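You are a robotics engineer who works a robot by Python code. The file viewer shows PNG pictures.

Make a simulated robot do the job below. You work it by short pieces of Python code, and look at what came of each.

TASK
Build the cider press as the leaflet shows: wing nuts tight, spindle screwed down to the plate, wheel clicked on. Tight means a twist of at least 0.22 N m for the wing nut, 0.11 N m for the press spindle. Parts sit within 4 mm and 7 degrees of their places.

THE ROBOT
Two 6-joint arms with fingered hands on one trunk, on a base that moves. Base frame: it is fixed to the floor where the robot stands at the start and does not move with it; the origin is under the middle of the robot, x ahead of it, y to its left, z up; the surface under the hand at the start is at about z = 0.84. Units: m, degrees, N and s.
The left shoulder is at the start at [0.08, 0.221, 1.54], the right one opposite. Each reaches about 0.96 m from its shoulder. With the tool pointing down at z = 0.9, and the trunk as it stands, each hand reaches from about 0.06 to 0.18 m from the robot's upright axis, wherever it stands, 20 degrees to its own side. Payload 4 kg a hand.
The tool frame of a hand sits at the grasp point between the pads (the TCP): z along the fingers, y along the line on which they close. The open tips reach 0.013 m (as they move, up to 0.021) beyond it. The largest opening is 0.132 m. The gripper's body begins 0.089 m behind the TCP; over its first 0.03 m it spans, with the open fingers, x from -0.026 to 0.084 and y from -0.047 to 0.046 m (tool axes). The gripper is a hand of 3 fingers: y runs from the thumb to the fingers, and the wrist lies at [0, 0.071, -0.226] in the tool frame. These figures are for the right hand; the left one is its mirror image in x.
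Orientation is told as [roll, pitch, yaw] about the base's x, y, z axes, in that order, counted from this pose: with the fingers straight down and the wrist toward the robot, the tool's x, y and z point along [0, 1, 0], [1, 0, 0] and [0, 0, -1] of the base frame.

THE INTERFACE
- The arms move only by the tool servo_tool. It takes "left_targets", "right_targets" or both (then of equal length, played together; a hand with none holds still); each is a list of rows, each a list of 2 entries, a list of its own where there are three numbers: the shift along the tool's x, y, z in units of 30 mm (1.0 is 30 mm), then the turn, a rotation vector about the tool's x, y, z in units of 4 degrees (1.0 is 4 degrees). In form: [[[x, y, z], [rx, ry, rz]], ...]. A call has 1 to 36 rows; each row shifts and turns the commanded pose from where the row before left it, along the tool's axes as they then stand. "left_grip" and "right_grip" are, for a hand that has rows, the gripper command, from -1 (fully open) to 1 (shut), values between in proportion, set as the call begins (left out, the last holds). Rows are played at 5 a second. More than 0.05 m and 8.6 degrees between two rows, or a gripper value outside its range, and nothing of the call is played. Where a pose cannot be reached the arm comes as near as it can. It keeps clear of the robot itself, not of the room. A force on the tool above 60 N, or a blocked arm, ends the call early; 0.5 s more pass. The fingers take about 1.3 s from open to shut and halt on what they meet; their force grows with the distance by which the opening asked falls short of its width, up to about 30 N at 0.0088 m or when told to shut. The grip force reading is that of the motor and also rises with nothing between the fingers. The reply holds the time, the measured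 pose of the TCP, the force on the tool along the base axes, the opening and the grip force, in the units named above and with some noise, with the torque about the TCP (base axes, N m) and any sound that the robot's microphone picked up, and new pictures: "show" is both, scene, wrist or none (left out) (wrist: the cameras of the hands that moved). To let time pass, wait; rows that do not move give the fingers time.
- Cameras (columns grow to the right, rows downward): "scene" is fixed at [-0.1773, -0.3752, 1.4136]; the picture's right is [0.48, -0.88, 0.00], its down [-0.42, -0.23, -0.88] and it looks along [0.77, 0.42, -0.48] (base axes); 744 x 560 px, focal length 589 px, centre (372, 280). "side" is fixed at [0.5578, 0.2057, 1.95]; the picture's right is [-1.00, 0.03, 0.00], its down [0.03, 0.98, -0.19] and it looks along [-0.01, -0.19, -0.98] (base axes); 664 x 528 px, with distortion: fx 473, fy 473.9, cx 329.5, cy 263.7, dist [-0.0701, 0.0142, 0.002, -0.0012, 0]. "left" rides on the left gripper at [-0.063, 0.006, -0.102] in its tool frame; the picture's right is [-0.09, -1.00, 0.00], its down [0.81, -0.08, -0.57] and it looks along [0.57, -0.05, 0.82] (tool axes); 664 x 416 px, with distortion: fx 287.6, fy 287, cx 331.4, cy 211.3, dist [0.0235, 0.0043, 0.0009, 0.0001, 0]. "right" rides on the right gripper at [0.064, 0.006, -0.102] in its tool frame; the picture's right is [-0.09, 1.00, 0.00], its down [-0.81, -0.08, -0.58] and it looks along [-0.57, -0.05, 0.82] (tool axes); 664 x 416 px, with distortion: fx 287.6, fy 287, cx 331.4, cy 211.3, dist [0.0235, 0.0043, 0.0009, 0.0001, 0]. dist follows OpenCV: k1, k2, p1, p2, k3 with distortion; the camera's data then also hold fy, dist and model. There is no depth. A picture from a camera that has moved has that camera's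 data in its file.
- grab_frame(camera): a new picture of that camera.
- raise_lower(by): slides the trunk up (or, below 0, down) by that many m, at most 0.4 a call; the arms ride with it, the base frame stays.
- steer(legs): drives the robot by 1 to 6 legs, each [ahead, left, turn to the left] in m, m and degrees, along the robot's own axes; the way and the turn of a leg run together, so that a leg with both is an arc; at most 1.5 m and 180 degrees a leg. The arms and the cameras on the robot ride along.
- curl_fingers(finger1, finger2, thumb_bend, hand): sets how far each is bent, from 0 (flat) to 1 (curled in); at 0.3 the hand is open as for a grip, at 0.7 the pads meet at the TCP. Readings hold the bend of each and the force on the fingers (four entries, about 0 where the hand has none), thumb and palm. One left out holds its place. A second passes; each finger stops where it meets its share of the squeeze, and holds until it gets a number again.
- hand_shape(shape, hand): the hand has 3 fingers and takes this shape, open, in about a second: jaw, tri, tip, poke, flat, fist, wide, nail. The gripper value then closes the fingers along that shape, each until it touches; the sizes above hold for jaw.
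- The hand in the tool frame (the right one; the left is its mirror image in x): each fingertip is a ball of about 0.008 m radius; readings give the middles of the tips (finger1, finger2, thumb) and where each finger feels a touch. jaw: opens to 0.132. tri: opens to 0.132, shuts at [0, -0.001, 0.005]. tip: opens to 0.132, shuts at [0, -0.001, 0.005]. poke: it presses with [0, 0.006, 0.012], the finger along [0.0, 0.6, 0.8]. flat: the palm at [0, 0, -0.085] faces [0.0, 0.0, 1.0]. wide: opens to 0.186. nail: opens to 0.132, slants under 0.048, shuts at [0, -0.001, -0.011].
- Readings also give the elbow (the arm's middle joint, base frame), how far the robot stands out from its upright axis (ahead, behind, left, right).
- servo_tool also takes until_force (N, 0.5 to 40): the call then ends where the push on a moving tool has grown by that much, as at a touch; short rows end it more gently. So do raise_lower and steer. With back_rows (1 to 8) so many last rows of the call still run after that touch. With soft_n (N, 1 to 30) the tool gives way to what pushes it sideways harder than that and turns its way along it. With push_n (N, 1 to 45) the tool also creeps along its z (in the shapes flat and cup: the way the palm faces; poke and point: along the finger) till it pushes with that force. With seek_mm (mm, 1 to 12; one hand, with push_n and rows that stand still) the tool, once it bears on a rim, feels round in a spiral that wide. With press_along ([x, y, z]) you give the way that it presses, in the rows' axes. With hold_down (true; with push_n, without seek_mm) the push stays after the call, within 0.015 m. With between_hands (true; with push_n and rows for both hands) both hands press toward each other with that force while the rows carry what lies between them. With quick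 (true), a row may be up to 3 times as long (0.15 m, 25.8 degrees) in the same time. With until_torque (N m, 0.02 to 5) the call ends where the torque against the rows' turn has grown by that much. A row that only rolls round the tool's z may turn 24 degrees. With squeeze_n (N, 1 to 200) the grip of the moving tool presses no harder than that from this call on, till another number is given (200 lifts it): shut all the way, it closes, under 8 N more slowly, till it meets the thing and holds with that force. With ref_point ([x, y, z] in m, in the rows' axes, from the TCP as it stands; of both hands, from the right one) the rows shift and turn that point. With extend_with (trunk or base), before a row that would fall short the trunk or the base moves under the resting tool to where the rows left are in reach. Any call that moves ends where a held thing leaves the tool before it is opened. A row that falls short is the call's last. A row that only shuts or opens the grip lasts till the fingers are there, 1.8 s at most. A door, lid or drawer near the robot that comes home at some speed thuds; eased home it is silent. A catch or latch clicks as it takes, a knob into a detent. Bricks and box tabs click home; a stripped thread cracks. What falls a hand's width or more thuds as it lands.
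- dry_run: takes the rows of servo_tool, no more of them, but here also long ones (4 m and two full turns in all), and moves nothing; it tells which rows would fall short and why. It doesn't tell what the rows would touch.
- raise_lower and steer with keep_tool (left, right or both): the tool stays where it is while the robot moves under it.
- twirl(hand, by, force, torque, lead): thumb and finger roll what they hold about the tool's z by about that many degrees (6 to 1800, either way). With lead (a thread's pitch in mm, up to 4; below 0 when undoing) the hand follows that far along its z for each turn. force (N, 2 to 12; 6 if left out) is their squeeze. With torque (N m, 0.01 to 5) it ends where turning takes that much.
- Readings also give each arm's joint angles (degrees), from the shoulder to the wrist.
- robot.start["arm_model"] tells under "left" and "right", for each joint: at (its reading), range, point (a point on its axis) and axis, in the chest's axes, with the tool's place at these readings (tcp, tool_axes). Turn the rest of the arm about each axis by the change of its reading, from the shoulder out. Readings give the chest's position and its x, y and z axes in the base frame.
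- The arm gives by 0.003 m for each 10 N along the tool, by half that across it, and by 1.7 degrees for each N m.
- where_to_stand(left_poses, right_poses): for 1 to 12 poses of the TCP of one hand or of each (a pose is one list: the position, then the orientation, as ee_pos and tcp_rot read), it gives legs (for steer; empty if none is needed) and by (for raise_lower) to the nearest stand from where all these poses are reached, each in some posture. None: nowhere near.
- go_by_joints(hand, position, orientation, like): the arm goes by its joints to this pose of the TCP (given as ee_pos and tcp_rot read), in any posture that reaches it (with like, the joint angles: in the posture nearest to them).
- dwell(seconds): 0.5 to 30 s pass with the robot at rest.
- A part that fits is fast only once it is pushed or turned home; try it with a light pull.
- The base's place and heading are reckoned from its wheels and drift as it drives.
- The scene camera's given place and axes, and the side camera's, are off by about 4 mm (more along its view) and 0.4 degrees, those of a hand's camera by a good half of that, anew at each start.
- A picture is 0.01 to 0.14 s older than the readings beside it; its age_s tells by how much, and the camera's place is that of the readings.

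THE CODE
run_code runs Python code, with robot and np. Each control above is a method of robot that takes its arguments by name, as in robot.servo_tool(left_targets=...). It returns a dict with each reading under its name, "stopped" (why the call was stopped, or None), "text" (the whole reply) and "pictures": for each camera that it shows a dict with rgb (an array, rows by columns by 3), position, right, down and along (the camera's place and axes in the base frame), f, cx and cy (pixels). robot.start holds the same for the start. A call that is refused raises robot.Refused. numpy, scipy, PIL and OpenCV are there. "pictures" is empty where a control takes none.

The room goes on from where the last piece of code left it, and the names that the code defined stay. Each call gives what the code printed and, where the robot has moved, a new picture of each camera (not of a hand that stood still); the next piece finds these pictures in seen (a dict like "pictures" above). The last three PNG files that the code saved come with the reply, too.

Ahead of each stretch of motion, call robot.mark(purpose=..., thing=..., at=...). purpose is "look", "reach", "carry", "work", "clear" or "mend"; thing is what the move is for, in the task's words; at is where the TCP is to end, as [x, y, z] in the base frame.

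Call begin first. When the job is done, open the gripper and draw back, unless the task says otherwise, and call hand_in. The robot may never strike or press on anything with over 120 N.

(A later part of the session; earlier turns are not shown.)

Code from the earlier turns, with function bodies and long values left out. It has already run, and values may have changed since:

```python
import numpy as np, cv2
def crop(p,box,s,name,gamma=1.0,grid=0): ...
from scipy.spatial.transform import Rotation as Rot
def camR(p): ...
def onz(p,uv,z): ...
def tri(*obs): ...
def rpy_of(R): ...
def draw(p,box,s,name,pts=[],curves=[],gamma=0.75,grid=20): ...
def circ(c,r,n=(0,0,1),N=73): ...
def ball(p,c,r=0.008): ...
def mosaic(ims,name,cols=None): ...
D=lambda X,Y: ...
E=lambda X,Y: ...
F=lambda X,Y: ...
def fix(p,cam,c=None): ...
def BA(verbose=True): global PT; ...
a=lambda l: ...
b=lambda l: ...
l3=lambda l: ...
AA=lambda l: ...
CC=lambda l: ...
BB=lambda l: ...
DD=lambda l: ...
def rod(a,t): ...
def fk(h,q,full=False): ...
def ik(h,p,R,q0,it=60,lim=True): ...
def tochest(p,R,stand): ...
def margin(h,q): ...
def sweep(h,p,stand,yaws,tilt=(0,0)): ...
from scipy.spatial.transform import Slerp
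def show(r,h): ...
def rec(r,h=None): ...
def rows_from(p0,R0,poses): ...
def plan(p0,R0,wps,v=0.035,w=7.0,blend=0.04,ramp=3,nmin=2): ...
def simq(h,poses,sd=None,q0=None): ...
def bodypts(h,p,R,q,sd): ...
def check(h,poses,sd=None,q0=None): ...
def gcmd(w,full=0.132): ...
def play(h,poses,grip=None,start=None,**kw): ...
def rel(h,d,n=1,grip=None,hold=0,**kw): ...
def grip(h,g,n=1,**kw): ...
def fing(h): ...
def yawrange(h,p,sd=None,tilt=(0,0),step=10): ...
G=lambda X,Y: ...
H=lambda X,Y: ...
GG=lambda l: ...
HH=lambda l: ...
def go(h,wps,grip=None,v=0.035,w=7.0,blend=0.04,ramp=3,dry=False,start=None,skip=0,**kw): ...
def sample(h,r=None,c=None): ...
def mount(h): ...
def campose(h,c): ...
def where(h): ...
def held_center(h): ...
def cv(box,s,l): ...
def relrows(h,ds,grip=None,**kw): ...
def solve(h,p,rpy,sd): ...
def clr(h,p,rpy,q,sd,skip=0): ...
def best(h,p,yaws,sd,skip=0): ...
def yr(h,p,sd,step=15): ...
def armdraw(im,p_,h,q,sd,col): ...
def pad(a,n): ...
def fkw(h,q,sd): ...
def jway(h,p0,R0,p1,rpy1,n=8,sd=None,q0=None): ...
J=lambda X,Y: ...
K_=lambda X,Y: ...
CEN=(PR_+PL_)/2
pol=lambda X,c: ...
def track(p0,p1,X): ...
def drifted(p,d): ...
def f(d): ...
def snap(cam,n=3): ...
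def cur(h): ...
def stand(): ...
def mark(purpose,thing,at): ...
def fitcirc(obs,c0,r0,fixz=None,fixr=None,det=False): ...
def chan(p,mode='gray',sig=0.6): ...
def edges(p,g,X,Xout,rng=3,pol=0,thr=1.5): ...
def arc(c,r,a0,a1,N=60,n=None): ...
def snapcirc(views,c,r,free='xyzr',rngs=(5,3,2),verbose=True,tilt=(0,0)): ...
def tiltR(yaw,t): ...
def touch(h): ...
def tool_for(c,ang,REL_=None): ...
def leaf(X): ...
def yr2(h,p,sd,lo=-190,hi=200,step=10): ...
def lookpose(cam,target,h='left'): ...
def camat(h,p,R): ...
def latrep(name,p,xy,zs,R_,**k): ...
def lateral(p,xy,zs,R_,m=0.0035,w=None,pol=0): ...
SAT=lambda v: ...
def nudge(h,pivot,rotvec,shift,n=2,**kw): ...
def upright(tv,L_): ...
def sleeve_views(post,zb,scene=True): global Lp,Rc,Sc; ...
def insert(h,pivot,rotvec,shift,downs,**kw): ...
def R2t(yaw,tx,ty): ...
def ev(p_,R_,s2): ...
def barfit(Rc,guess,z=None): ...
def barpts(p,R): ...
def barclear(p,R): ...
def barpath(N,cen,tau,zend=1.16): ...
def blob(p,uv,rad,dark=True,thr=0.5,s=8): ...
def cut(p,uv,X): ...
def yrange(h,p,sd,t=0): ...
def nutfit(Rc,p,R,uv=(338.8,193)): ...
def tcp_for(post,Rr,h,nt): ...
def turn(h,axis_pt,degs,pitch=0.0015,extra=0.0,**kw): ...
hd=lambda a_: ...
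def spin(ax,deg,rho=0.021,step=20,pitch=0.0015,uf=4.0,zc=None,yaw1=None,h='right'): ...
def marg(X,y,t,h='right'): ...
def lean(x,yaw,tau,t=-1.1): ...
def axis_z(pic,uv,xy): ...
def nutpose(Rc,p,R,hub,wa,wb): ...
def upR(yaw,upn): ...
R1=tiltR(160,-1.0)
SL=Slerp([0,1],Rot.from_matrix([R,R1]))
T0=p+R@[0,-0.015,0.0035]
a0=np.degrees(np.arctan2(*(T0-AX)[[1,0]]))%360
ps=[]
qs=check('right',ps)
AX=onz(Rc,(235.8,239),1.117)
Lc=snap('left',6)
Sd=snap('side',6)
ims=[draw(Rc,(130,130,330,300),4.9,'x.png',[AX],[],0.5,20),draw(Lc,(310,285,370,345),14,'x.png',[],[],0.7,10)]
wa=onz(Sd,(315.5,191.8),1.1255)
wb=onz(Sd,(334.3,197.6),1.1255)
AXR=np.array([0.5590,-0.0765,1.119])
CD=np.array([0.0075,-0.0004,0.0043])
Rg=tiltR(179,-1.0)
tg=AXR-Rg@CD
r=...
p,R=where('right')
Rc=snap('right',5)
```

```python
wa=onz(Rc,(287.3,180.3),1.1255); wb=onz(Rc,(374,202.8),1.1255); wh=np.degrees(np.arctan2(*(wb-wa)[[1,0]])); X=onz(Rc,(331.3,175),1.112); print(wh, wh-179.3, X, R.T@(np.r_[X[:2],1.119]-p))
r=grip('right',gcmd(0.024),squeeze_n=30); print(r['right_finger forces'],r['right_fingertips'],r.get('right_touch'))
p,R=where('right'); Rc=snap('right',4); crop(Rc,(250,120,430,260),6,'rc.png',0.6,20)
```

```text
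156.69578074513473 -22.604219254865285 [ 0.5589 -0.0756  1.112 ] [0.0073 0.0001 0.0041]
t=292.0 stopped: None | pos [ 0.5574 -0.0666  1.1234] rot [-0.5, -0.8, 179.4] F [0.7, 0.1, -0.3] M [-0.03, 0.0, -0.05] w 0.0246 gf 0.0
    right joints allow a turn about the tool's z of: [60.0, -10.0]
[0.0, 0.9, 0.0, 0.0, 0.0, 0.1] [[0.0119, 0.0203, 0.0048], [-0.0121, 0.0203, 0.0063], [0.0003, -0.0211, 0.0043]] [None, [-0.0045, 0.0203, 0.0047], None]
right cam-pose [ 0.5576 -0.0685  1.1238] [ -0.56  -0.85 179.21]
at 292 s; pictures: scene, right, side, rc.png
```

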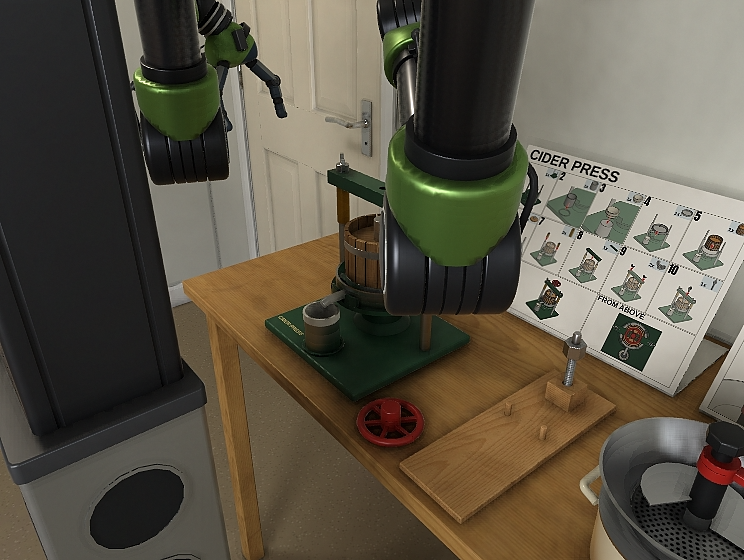

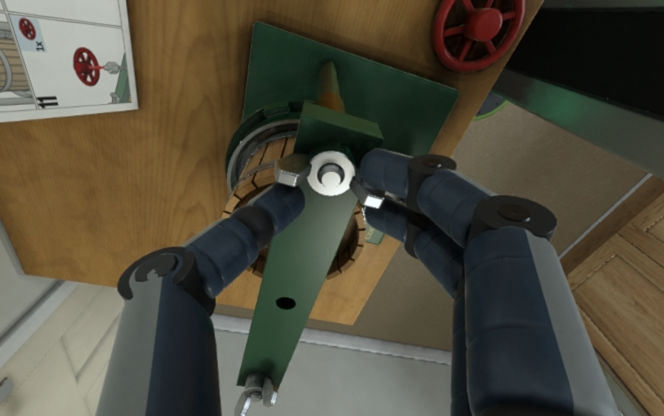

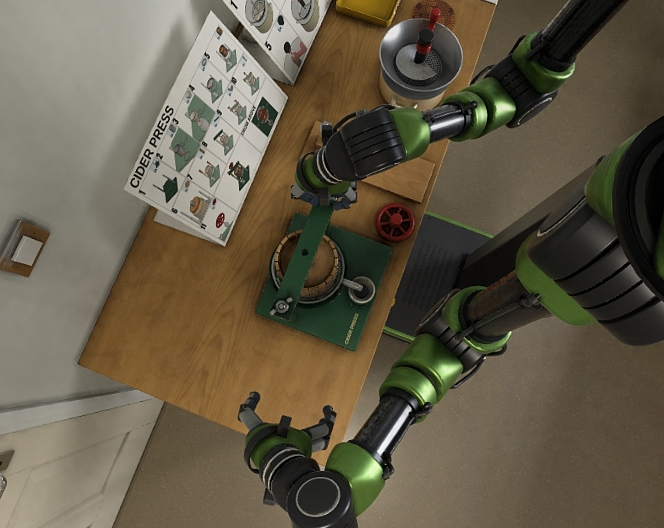

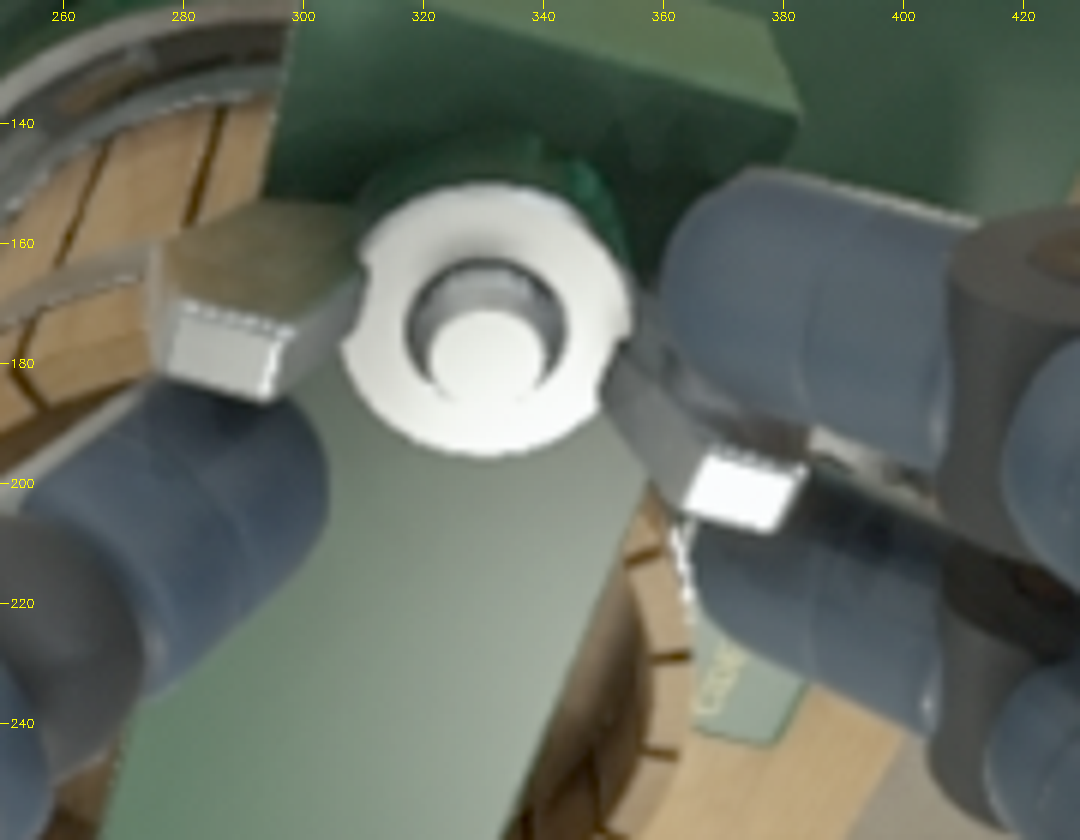

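```python
p,R=cur('right'); X=onz(Rc,(330.6,173.8),1.112); print(R.T@(X-p))
mark('work','wing nut',p)
r=turn('right',X,[4,5,5,4]+[2.2]*14,until_torque=0.35)
p,R=where('right'); print(r['right_finger forces'],r.get('right_touch'),r['text'][-300:])
Rc=snap('right',4); crop(Rc,(250,120,430,260),6,'rc.png',0.6,20)
```

```text
[ 0.0077 -0.0003  0.0117]
rows 18 unreach [] min margin 9 post clear 0.072 q end [ -56.   15.  102.  -40. -106. -112.]
t=297.6 stopped: stopped in row 14 (right hand): the torque grew by the amount asked; the commanded pose is now the measured one | pos [ 0.5609 -0.069   1.1245] rot [-0.2, -1.1, 143.7] F [-3.1, -1.2, -1.1] M [0.01, 0.01, 0.25] w 0.0244 gf 0.0
    right joints allow a turn about the tool's z of: [20.0, -50.0] / stopped in row 14 (right hand): the torque grew by the amount asked; the commanded pose is now the measured one
right cam-pose [ 0.5615 -0.07    1.1236] [ -0.22  -1.05 143.48]
[8.1, 0.0, 0.0, 0.1, 5.0, 0.0] [[0.006, 0.0186, 0.005], None, [0.0065, -0.0205, 0.003]]  -0.0386, -22.7]
stands out: [0.456, 0.29, 0.62, 0.318]
chest position: [0.1527, -0.0385, 1.5819]
chest axes: [[0.9227, -0.3856, -0.0012], [0.3856, 0.9227, -0.0012], [0.0015, 0.0007, 1.0]]
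stopped in row 14 (right hand): the torque grew by the amount asked; the commanded pose is now the measured one
at 298 s; pictures: scene, right, side, rc.png
```

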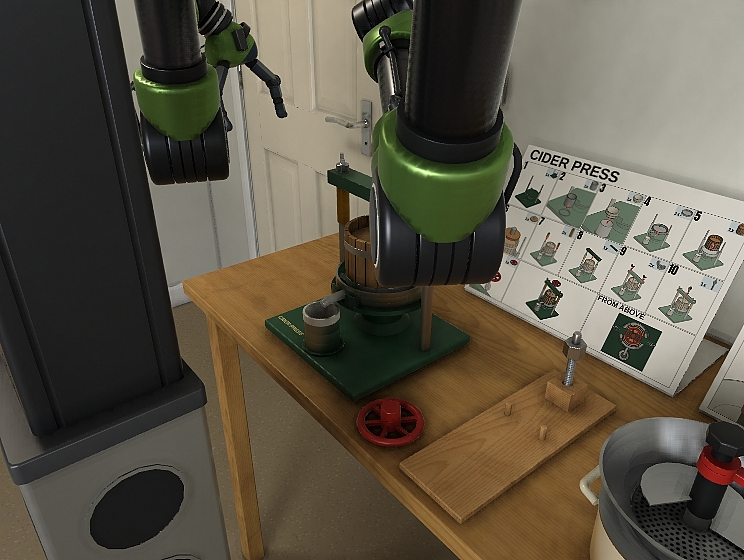

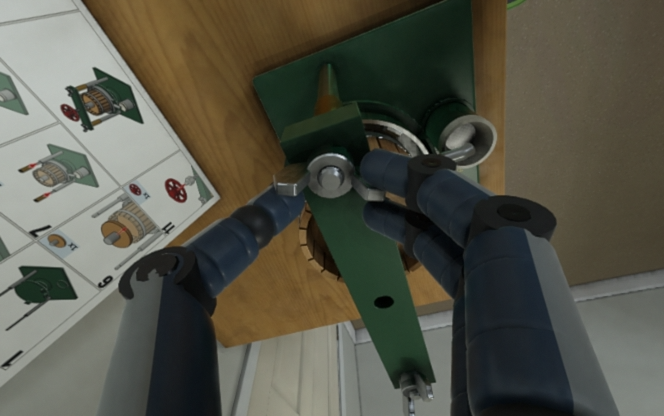

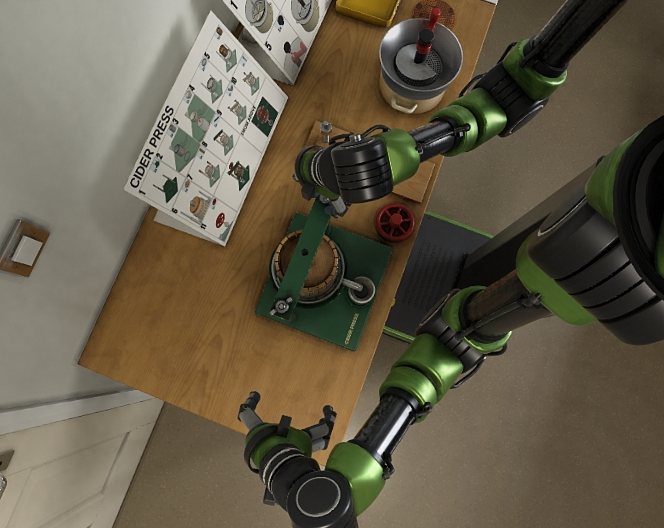

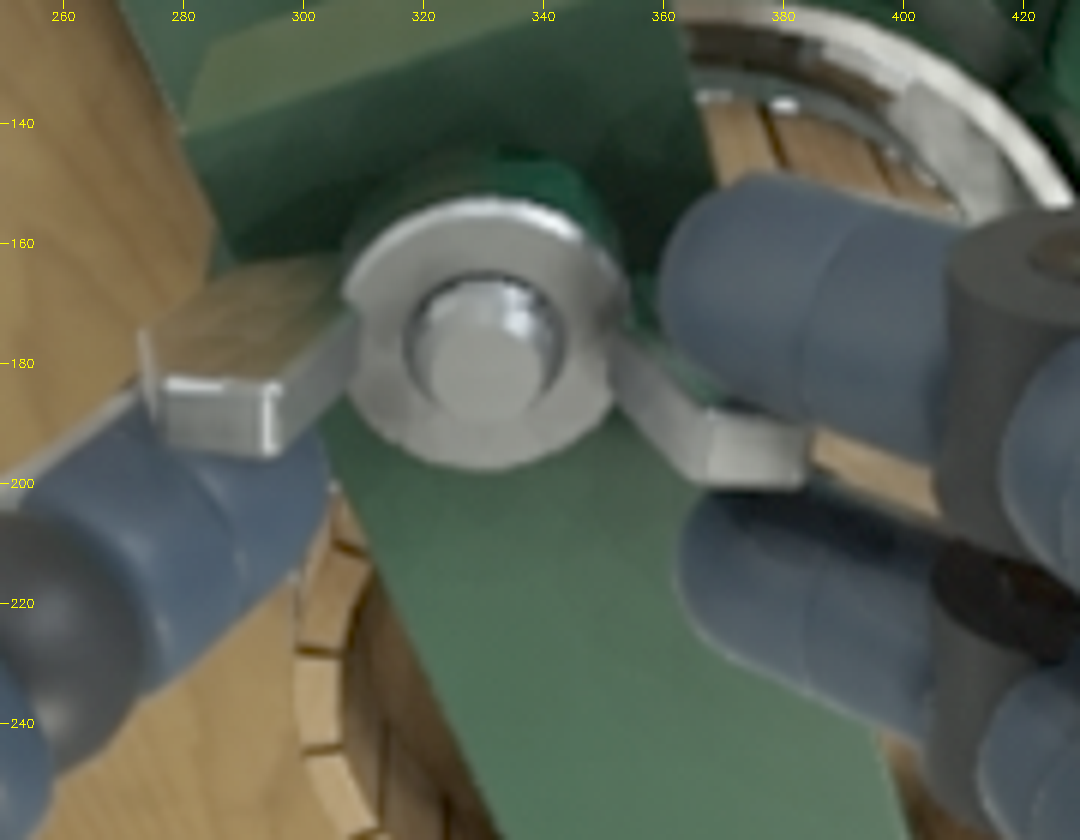

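```python
p,R=cur('right'); X=onz(Rc,(330.3,176),1.112)
r=turn('right',X,[2,2,1,0,0])
p,R=where('right'); print(r['right_finger forces'],r.get('right_touch'),r.get('right_mean force'))
Rc=snap('right',4); crop(Rc,(250,120,430,260),6,'rc.png',0.6,20)
Sc=snap('scene',8); Sd=snap('side',8)
ims=[draw(Sc,(545,320,605,415),9,'x.png',[],[],0.7,10),draw(Sd,(305,110,350,160),17,'x.png',[],[],0.7,10)]; mosaic(ims,'m.png')
```

```text
rows 5 unreach [] min margin 13 post clear 0.072 q end [ -56.   14.  103.  -38. -102. -119.]
t=298.7 stopped: None | pos [ 0.5612 -0.0693  1.1245] rot [-0.3, -0.9, 138.9] F [-2.8, -1.7, -0.3] M [0.0, 0.0, 0.44] w 0.024 gf 0.0
    right joints allow a turn about the tool's z of: [20.0, -60.0]
right cam-pose [ 0.563  -0.0713  1.125 ] [ -0.29  -0.79 138.73]
[11.8, 0.0, 0.1, 0.0, 9.3, 0.0] [[0.0057, 0.0186, 0.0048], None, [0.006, -0.0205, 0.0031]] [-2.55, -1.24, -0.58]
at 299 s; pictures: scene, right, side, rc.png, x.png, m.png
```

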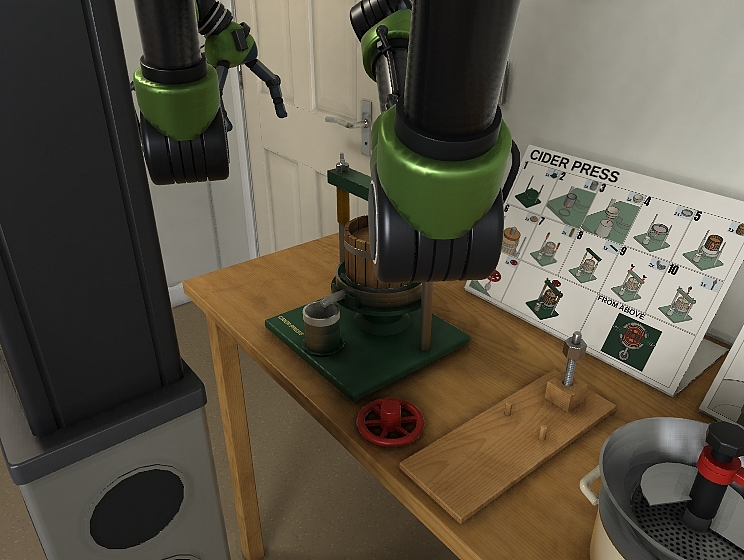

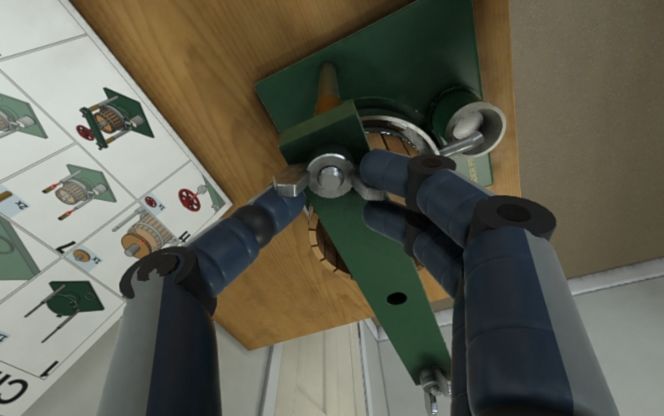

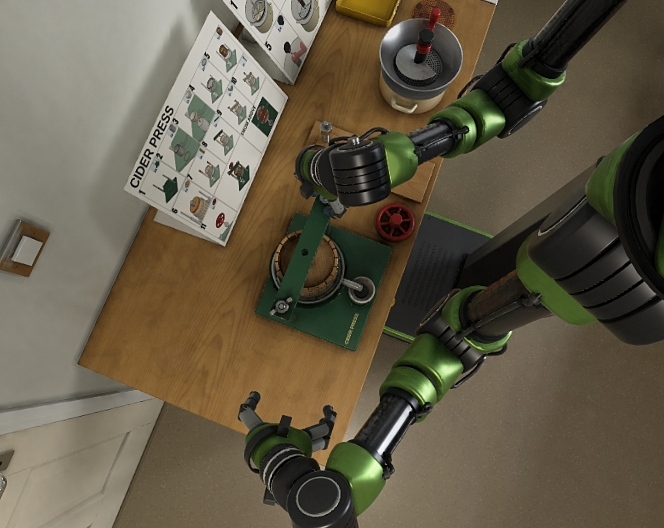

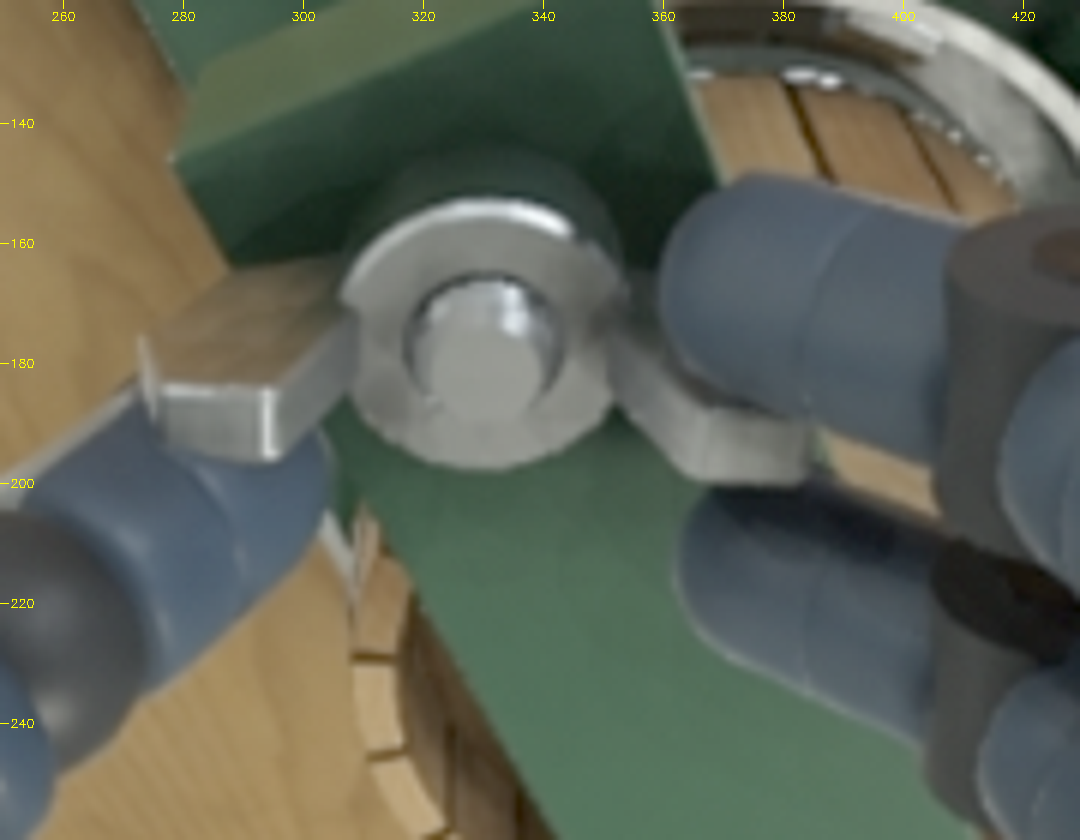

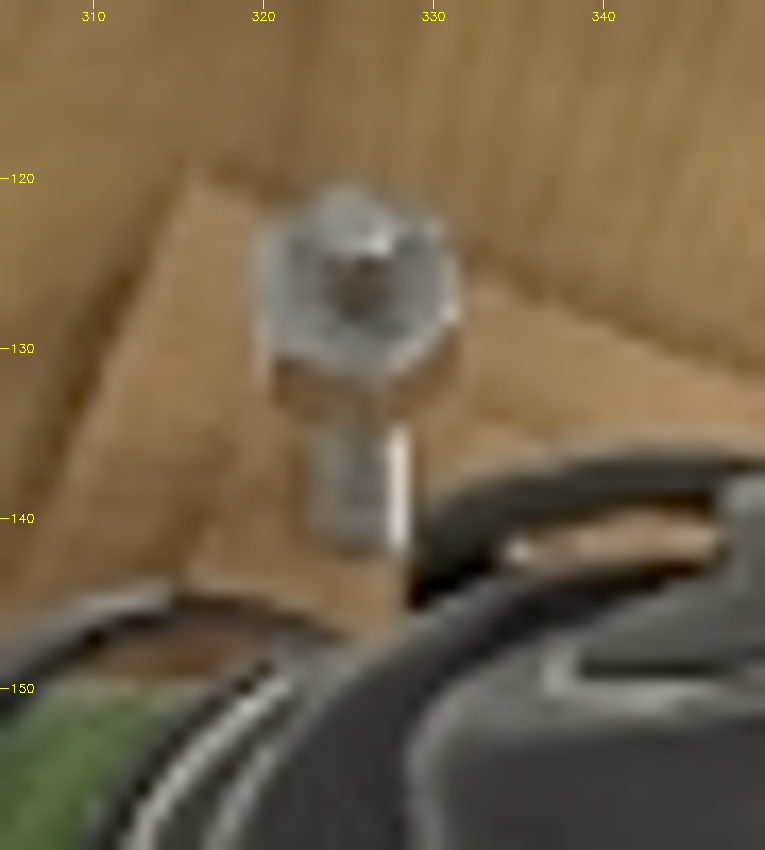

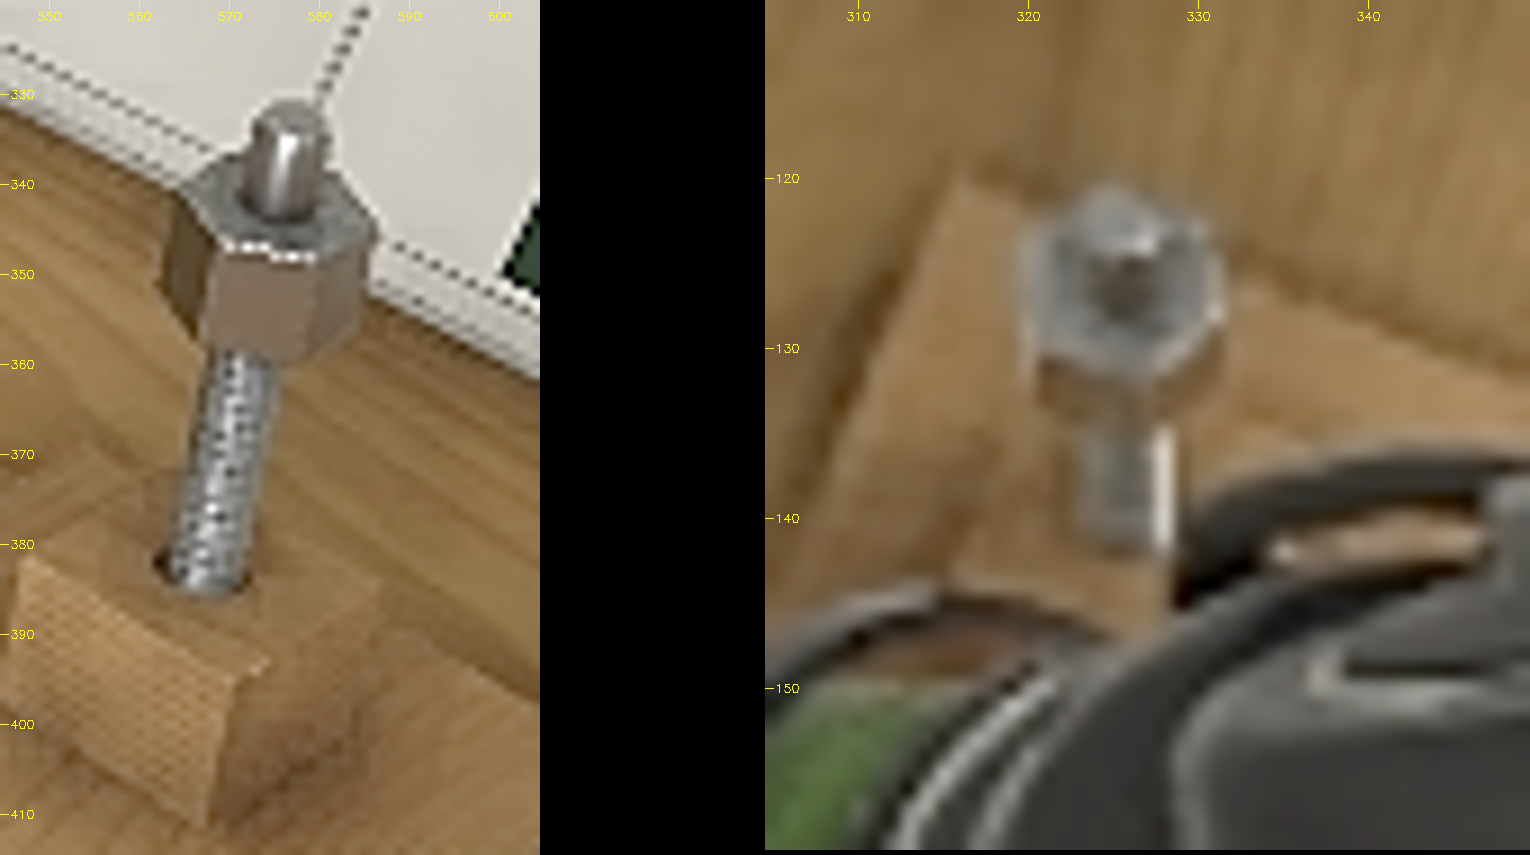

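```python
SP=np.array([0.5521,-0.3029])
V=[(564,341),(569,346.5),(579.5,348.3),(586.3,344.3),(581.5,338.5),(570.5,336.5)]
cen=np.mean(V,0); X,e=tri((Sc,cen),(Sd,(325.5,126.6))); print(X,e)
W=onz(Sc,np.array(V,float),X[2]); d=W-W.mean(0); print(np.linalg.norm(d,axis=1),np.degrees(np.arctan2(d[:,1],d[:,0]))%60)
print('hex bottom',axis_z(Sc,(566.8,357.8),W[1][:2]),axis_z(Sc,(577.5,360.3),W[2][:2]),'block top',axis_z(Sc,(567,383),SP),'peg top',axis_z(Sc,(576.8,333),SP))
print('block foot',axis_z(Sc,(567.3,411.5),onz(Sc,(570.5,395),0.877)[:2]))
```

```text
[ 0.5525 -0.3029  0.9486] [array([-0.4,  0.1]), array([-0.1, -0.2])]
[0.0148 0.0148 0.014  0.0147 0.0153 0.0148] [44.7515 39.0524 35.8957 41.3339 37.84   36.5825]
hex bottom [ 0.5392 -0.2979  0.9296] [ 0.5418 -0.312   0.9287] block top [ 0.5522 -0.3034  0.8787] peg top [ 0.5521 -0.303   0.9649]
block foot [ 0.5298 -0.3137  0.847 ]
at 299 s; pictures: none, as the robot has not moved
```

```python
p,R=cur('right'); X=onz(Rc,(330.3,176),1.112)
ps=[]
for dy,dz in((5,0.0),(10,0.002),(12,0.009),(12,0.018)):
    Q=rod([0,0,1],np.radians(dy)); ps.append((X+Q@(p-X)+[0,0,dz],Q@R))
Rs=tiltR(129.2,-2.6); SPc=np.array([0.5522,-0.3028,0.939]); tg=SPc-Rs@[0.0012,0.002,0.0045]; print(tg)
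ps2=plan(*ps[-1],[(ps[-1][0]+[0,-0.012,0.014],None),((0.556,-0.22,1.11),tiltR(137,-2.6)),(tg+[0,0.006,0.075],Rs),(tg+[0,0,0.038],Rs)],0.035,7,[0.02,0.06,0.03],2.5)
ps=ps+ps2; qs=check('right',ps); assert all(ok for _,ok in qs)
mark('reach','spindle',tg)
r=play('right',ps,gcmd(0.052))
p,R=where('right'); Rc=snap('right',5)
hexv=lambda c,h0,Rr=0.0147:np.array([c+Rr*hd(h0+60*k) for k in range(7)])
draw(Rc,(250,90,430,270),6,'rc.png',[np.r_[SPc[:2],0.965]],[hexv(np.r_[SPc[:2],0.9486],39.2)],0.7,20);
```

```text
[ 0.5545 -0.3037  0.9434]
rows 16 unreach [] min margin 16 post clear 0.073 q end [ -25.   -0.   97.  -30.  -74. -125.]
t=303.1 stopped: None | pos [ 0.552  -0.3007  0.9796] rot [-0.1, -2.7, 128.9] F [-0.9, 0.1, 0.0] M [0.01, -0.01, -0.01] w 0.0519 gf 0.0
    right joints allow a turn about the tool's z of: [60.0, -40.0]
right cam-pose [ 0.5517 -0.3034  0.9781] [ -0.25  -2.76 128.74]
at 303 s; pictures: scene, right, side, rc.png
```

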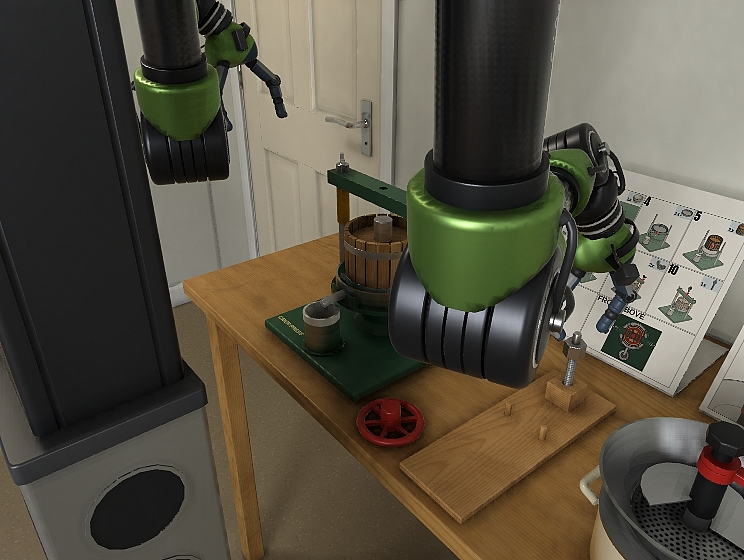

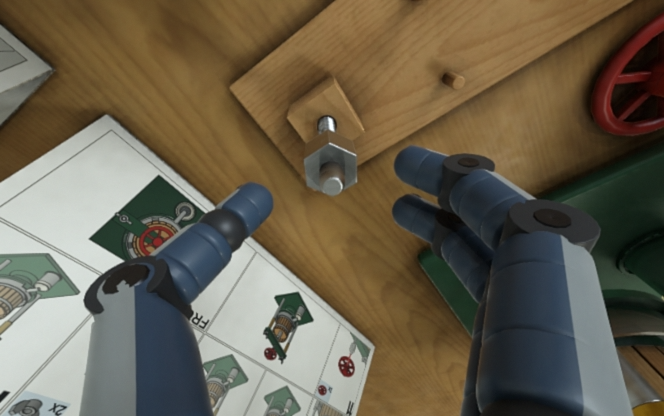

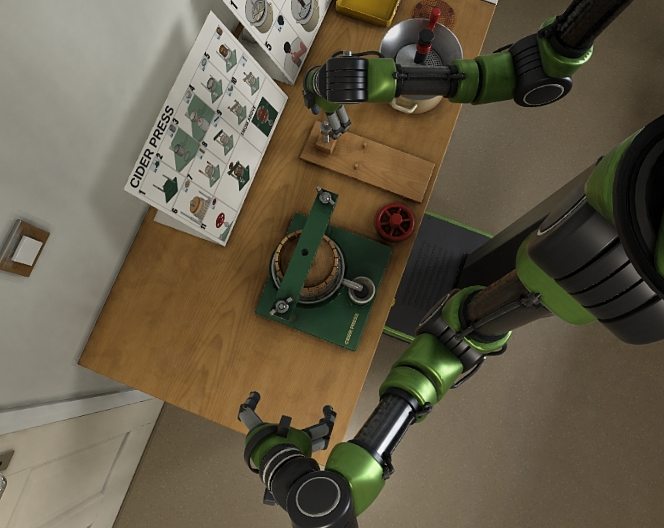

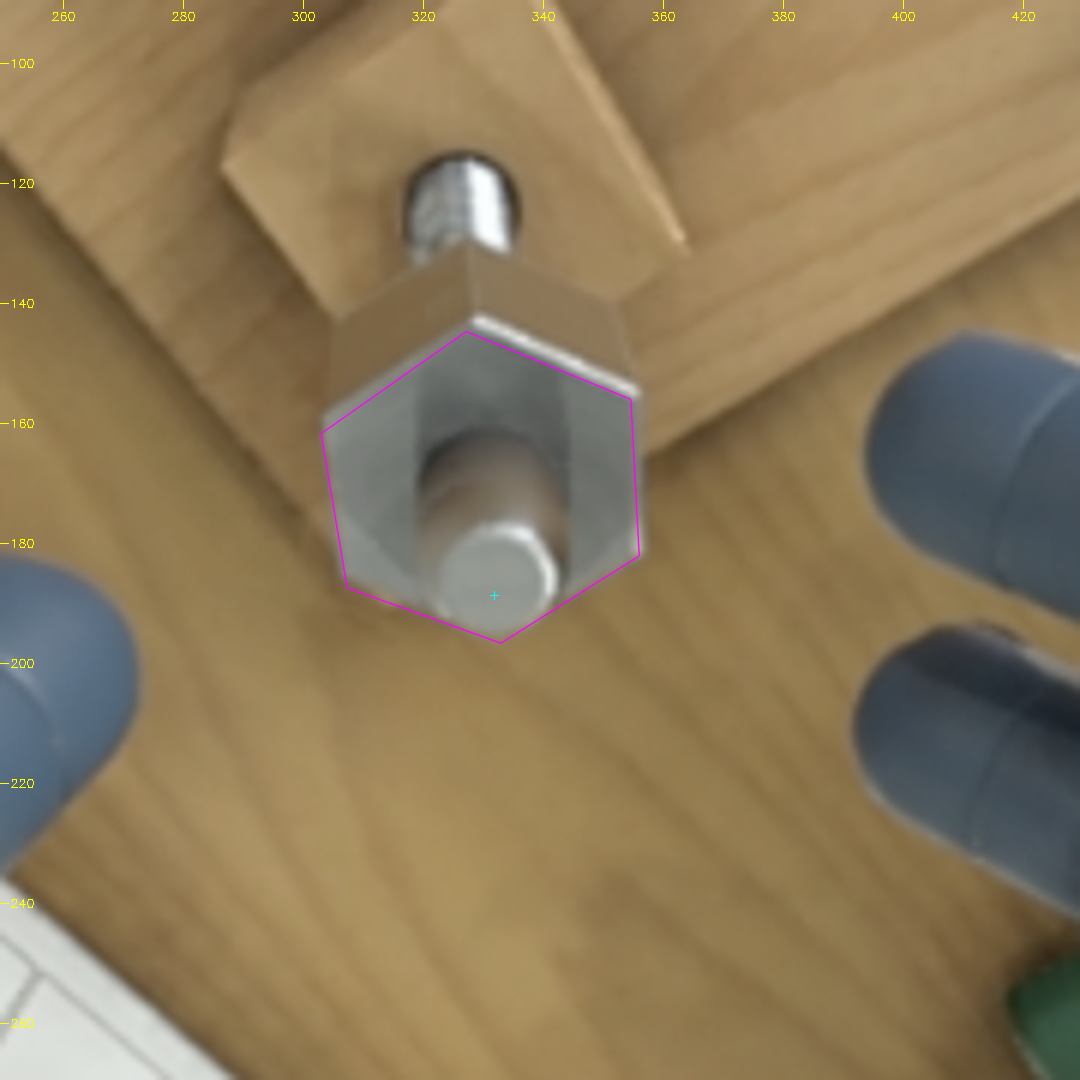

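```python
W=onz(Rc,np.array([(303,159.3),(357,181.5),(356,154.5),(307.5,187)]),0.9486); c=W.mean(0); d=W-c; print(c,np.linalg.norm(d,axis=1),np.degrees(np.arctan2(d[:,1],d[:,0]))%60)
Rs=tiltR(129.5,-2.6); tg=np.r_[c[:2],0.939]-Rs@[0.0012,0.002,0.0045]; print(tg)
r=go('right',[(tg+[0,0,0.018],Rs),(tg,Rs)],grip=gcmd(0.044),v=0.012,blend=0.01,ramp=2)
r=grip('right',1,squeeze_n=20); print(r['right_finger forces'],r['right_fingertips'],r.get('right_touch'),r.get('right_mean force'))
p,R=where('right'); Rc=snap('right',4); Rgrip=Rc; pgrip=(p,R)
draw(Rc,(260,110,420,270),6,'rc.png',[np.r_[c[:2],0.965]],[hexv(np.r_[c[:2],0.9486],39.5)],0.7,20);
```

```text
[ 0.5514 -0.3029  0.9486] [0.0152 0.015  0.015  0.0151] [37.4739 38.3615 38.8424 39.966 ]
[ 0.5538 -0.3039  0.9434]
rows 5 unreach [] min margin 41 post clear 0.116 q end [ -25.   -0.   91.  -31.  -69. -122.]
t=304.5 stopped: None | pos [ 0.5547 -0.3019  0.9444] rot [0.4, -2.8, 129.3] F [0.4, -0.3, -0.4] M [0.01, 0.03, 0.0] w 0.0432 gf 0.1
    right joints allow a turn about the tool's z of: [80.0, -40.0]
t=305.9 stopped: None | pos [ 0.5544 -0.3024  0.9445] rot [0.4, -2.8, 129.3] F [0.9, 0.0, -0.4] M [0.0, 0.02, -0.02] w 0.023 gf 20.0
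    right joints allow a turn about the tool's z of: [80.0, -40.0]
[6.1, 4.5, 0.1, 0.1, 10.7, 0.0] [[0.0118, 0.0198, 0.0048], [-0.0126, 0.0169, 0.0049], [0.0001, -0.0196, 0.0041]] [[0.0083, 0.0154, 0.0051], [-0.0081, 0.012, 0.0041], [-0.0004, -0.0127, 0.0038]] [-0.16, -0.12, 0.15]
right cam-pose [ 0.5548 -0.3021  0.9441] [  0.37  -2.84 129.22]
at 306 s; pictures: scene, right, side, rc.png
```

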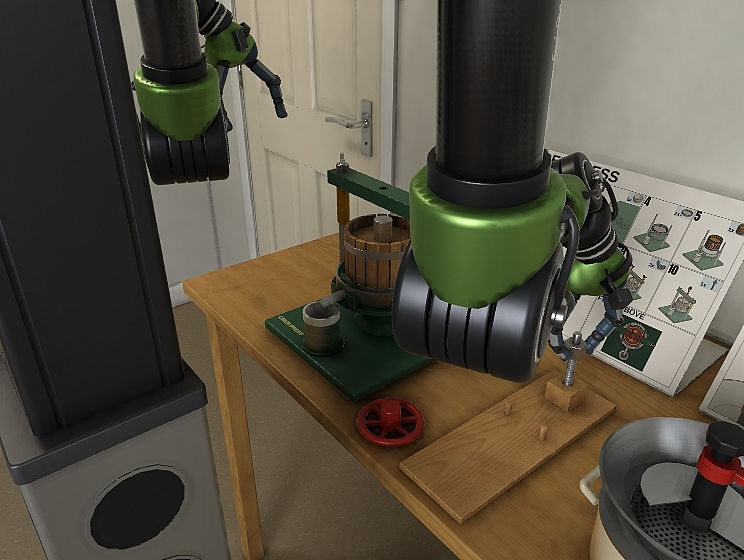

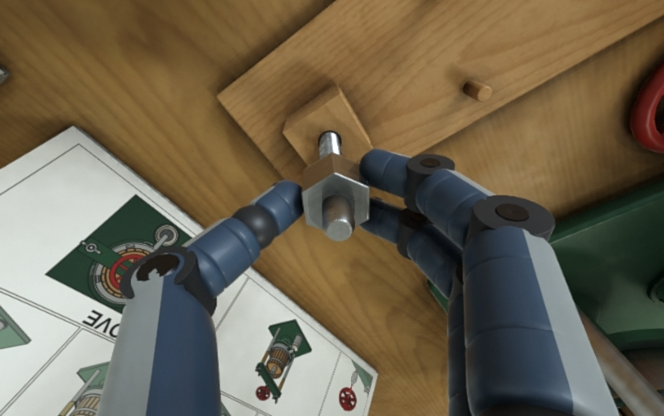

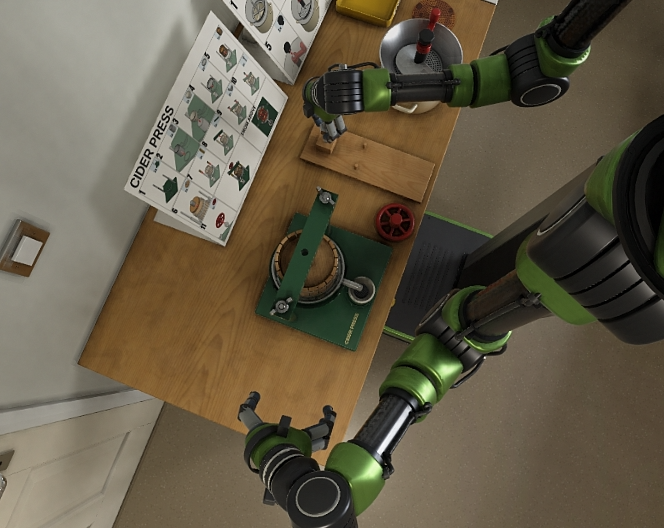

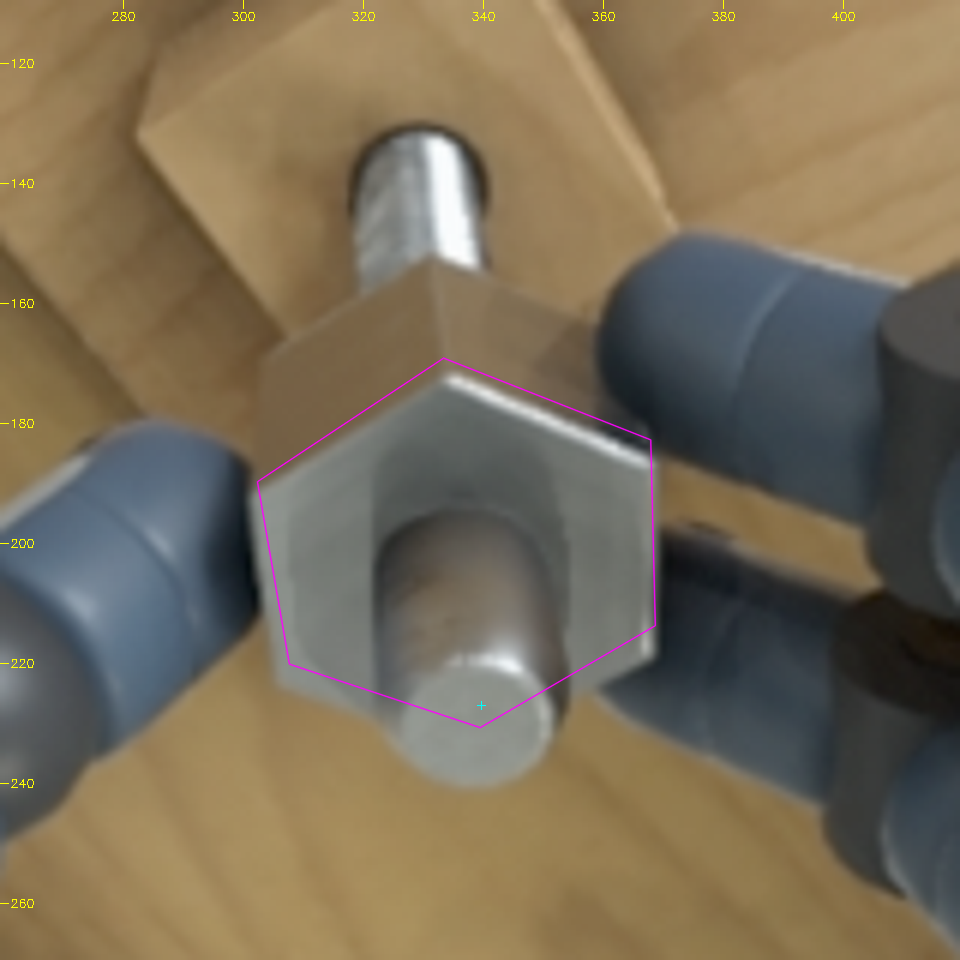

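```python
mark('carry','spindle',[CEN[0],CEN[1],1.15])
r=relrows('right',[[0,0,d] for d in(0.003,0.005,0.007,0.009,0.011,0.009,0.005)]); print(r['right_finger forces'],r.get('right_touch'))
p,R=where('right'); Rc=snap('right',4); Sc=snap('scene',8); Lc=snap('left',6); Sd=snap('side',6)
ims=[draw(Rc,(280,110,400,260),6,'x.png',[],[],0.7,20),draw(Sc,(545,295,605,395),9,'x.png',[],[],0.7,10)]; mosaic(ims,'m.png')
```

```text
t=307.8 stopped: None | pos [ 0.5537 -0.3014  0.9927] rot [0.3, -2.8, 129.5] F [0.2, -0.1, -1.5] M [0.02, -0.04, -0.03] w 0.0229 gf 19.6
    right joints allow a turn about the tool's z of: [60.0, -40.0]
[10.7, 8.7, 0.1, 0.0, 19.0, 0.0] [[0.0095, 0.0146, 0.006], [-0.0085, 0.013, 0.0036], [0.0004, -0.013, 0.0041]]
right cam-pose [ 0.5527 -0.3031  0.9931] [  0.27  -2.78 129.13]
at 308 s; pictures: scene, right, side, x.png, m.png
```

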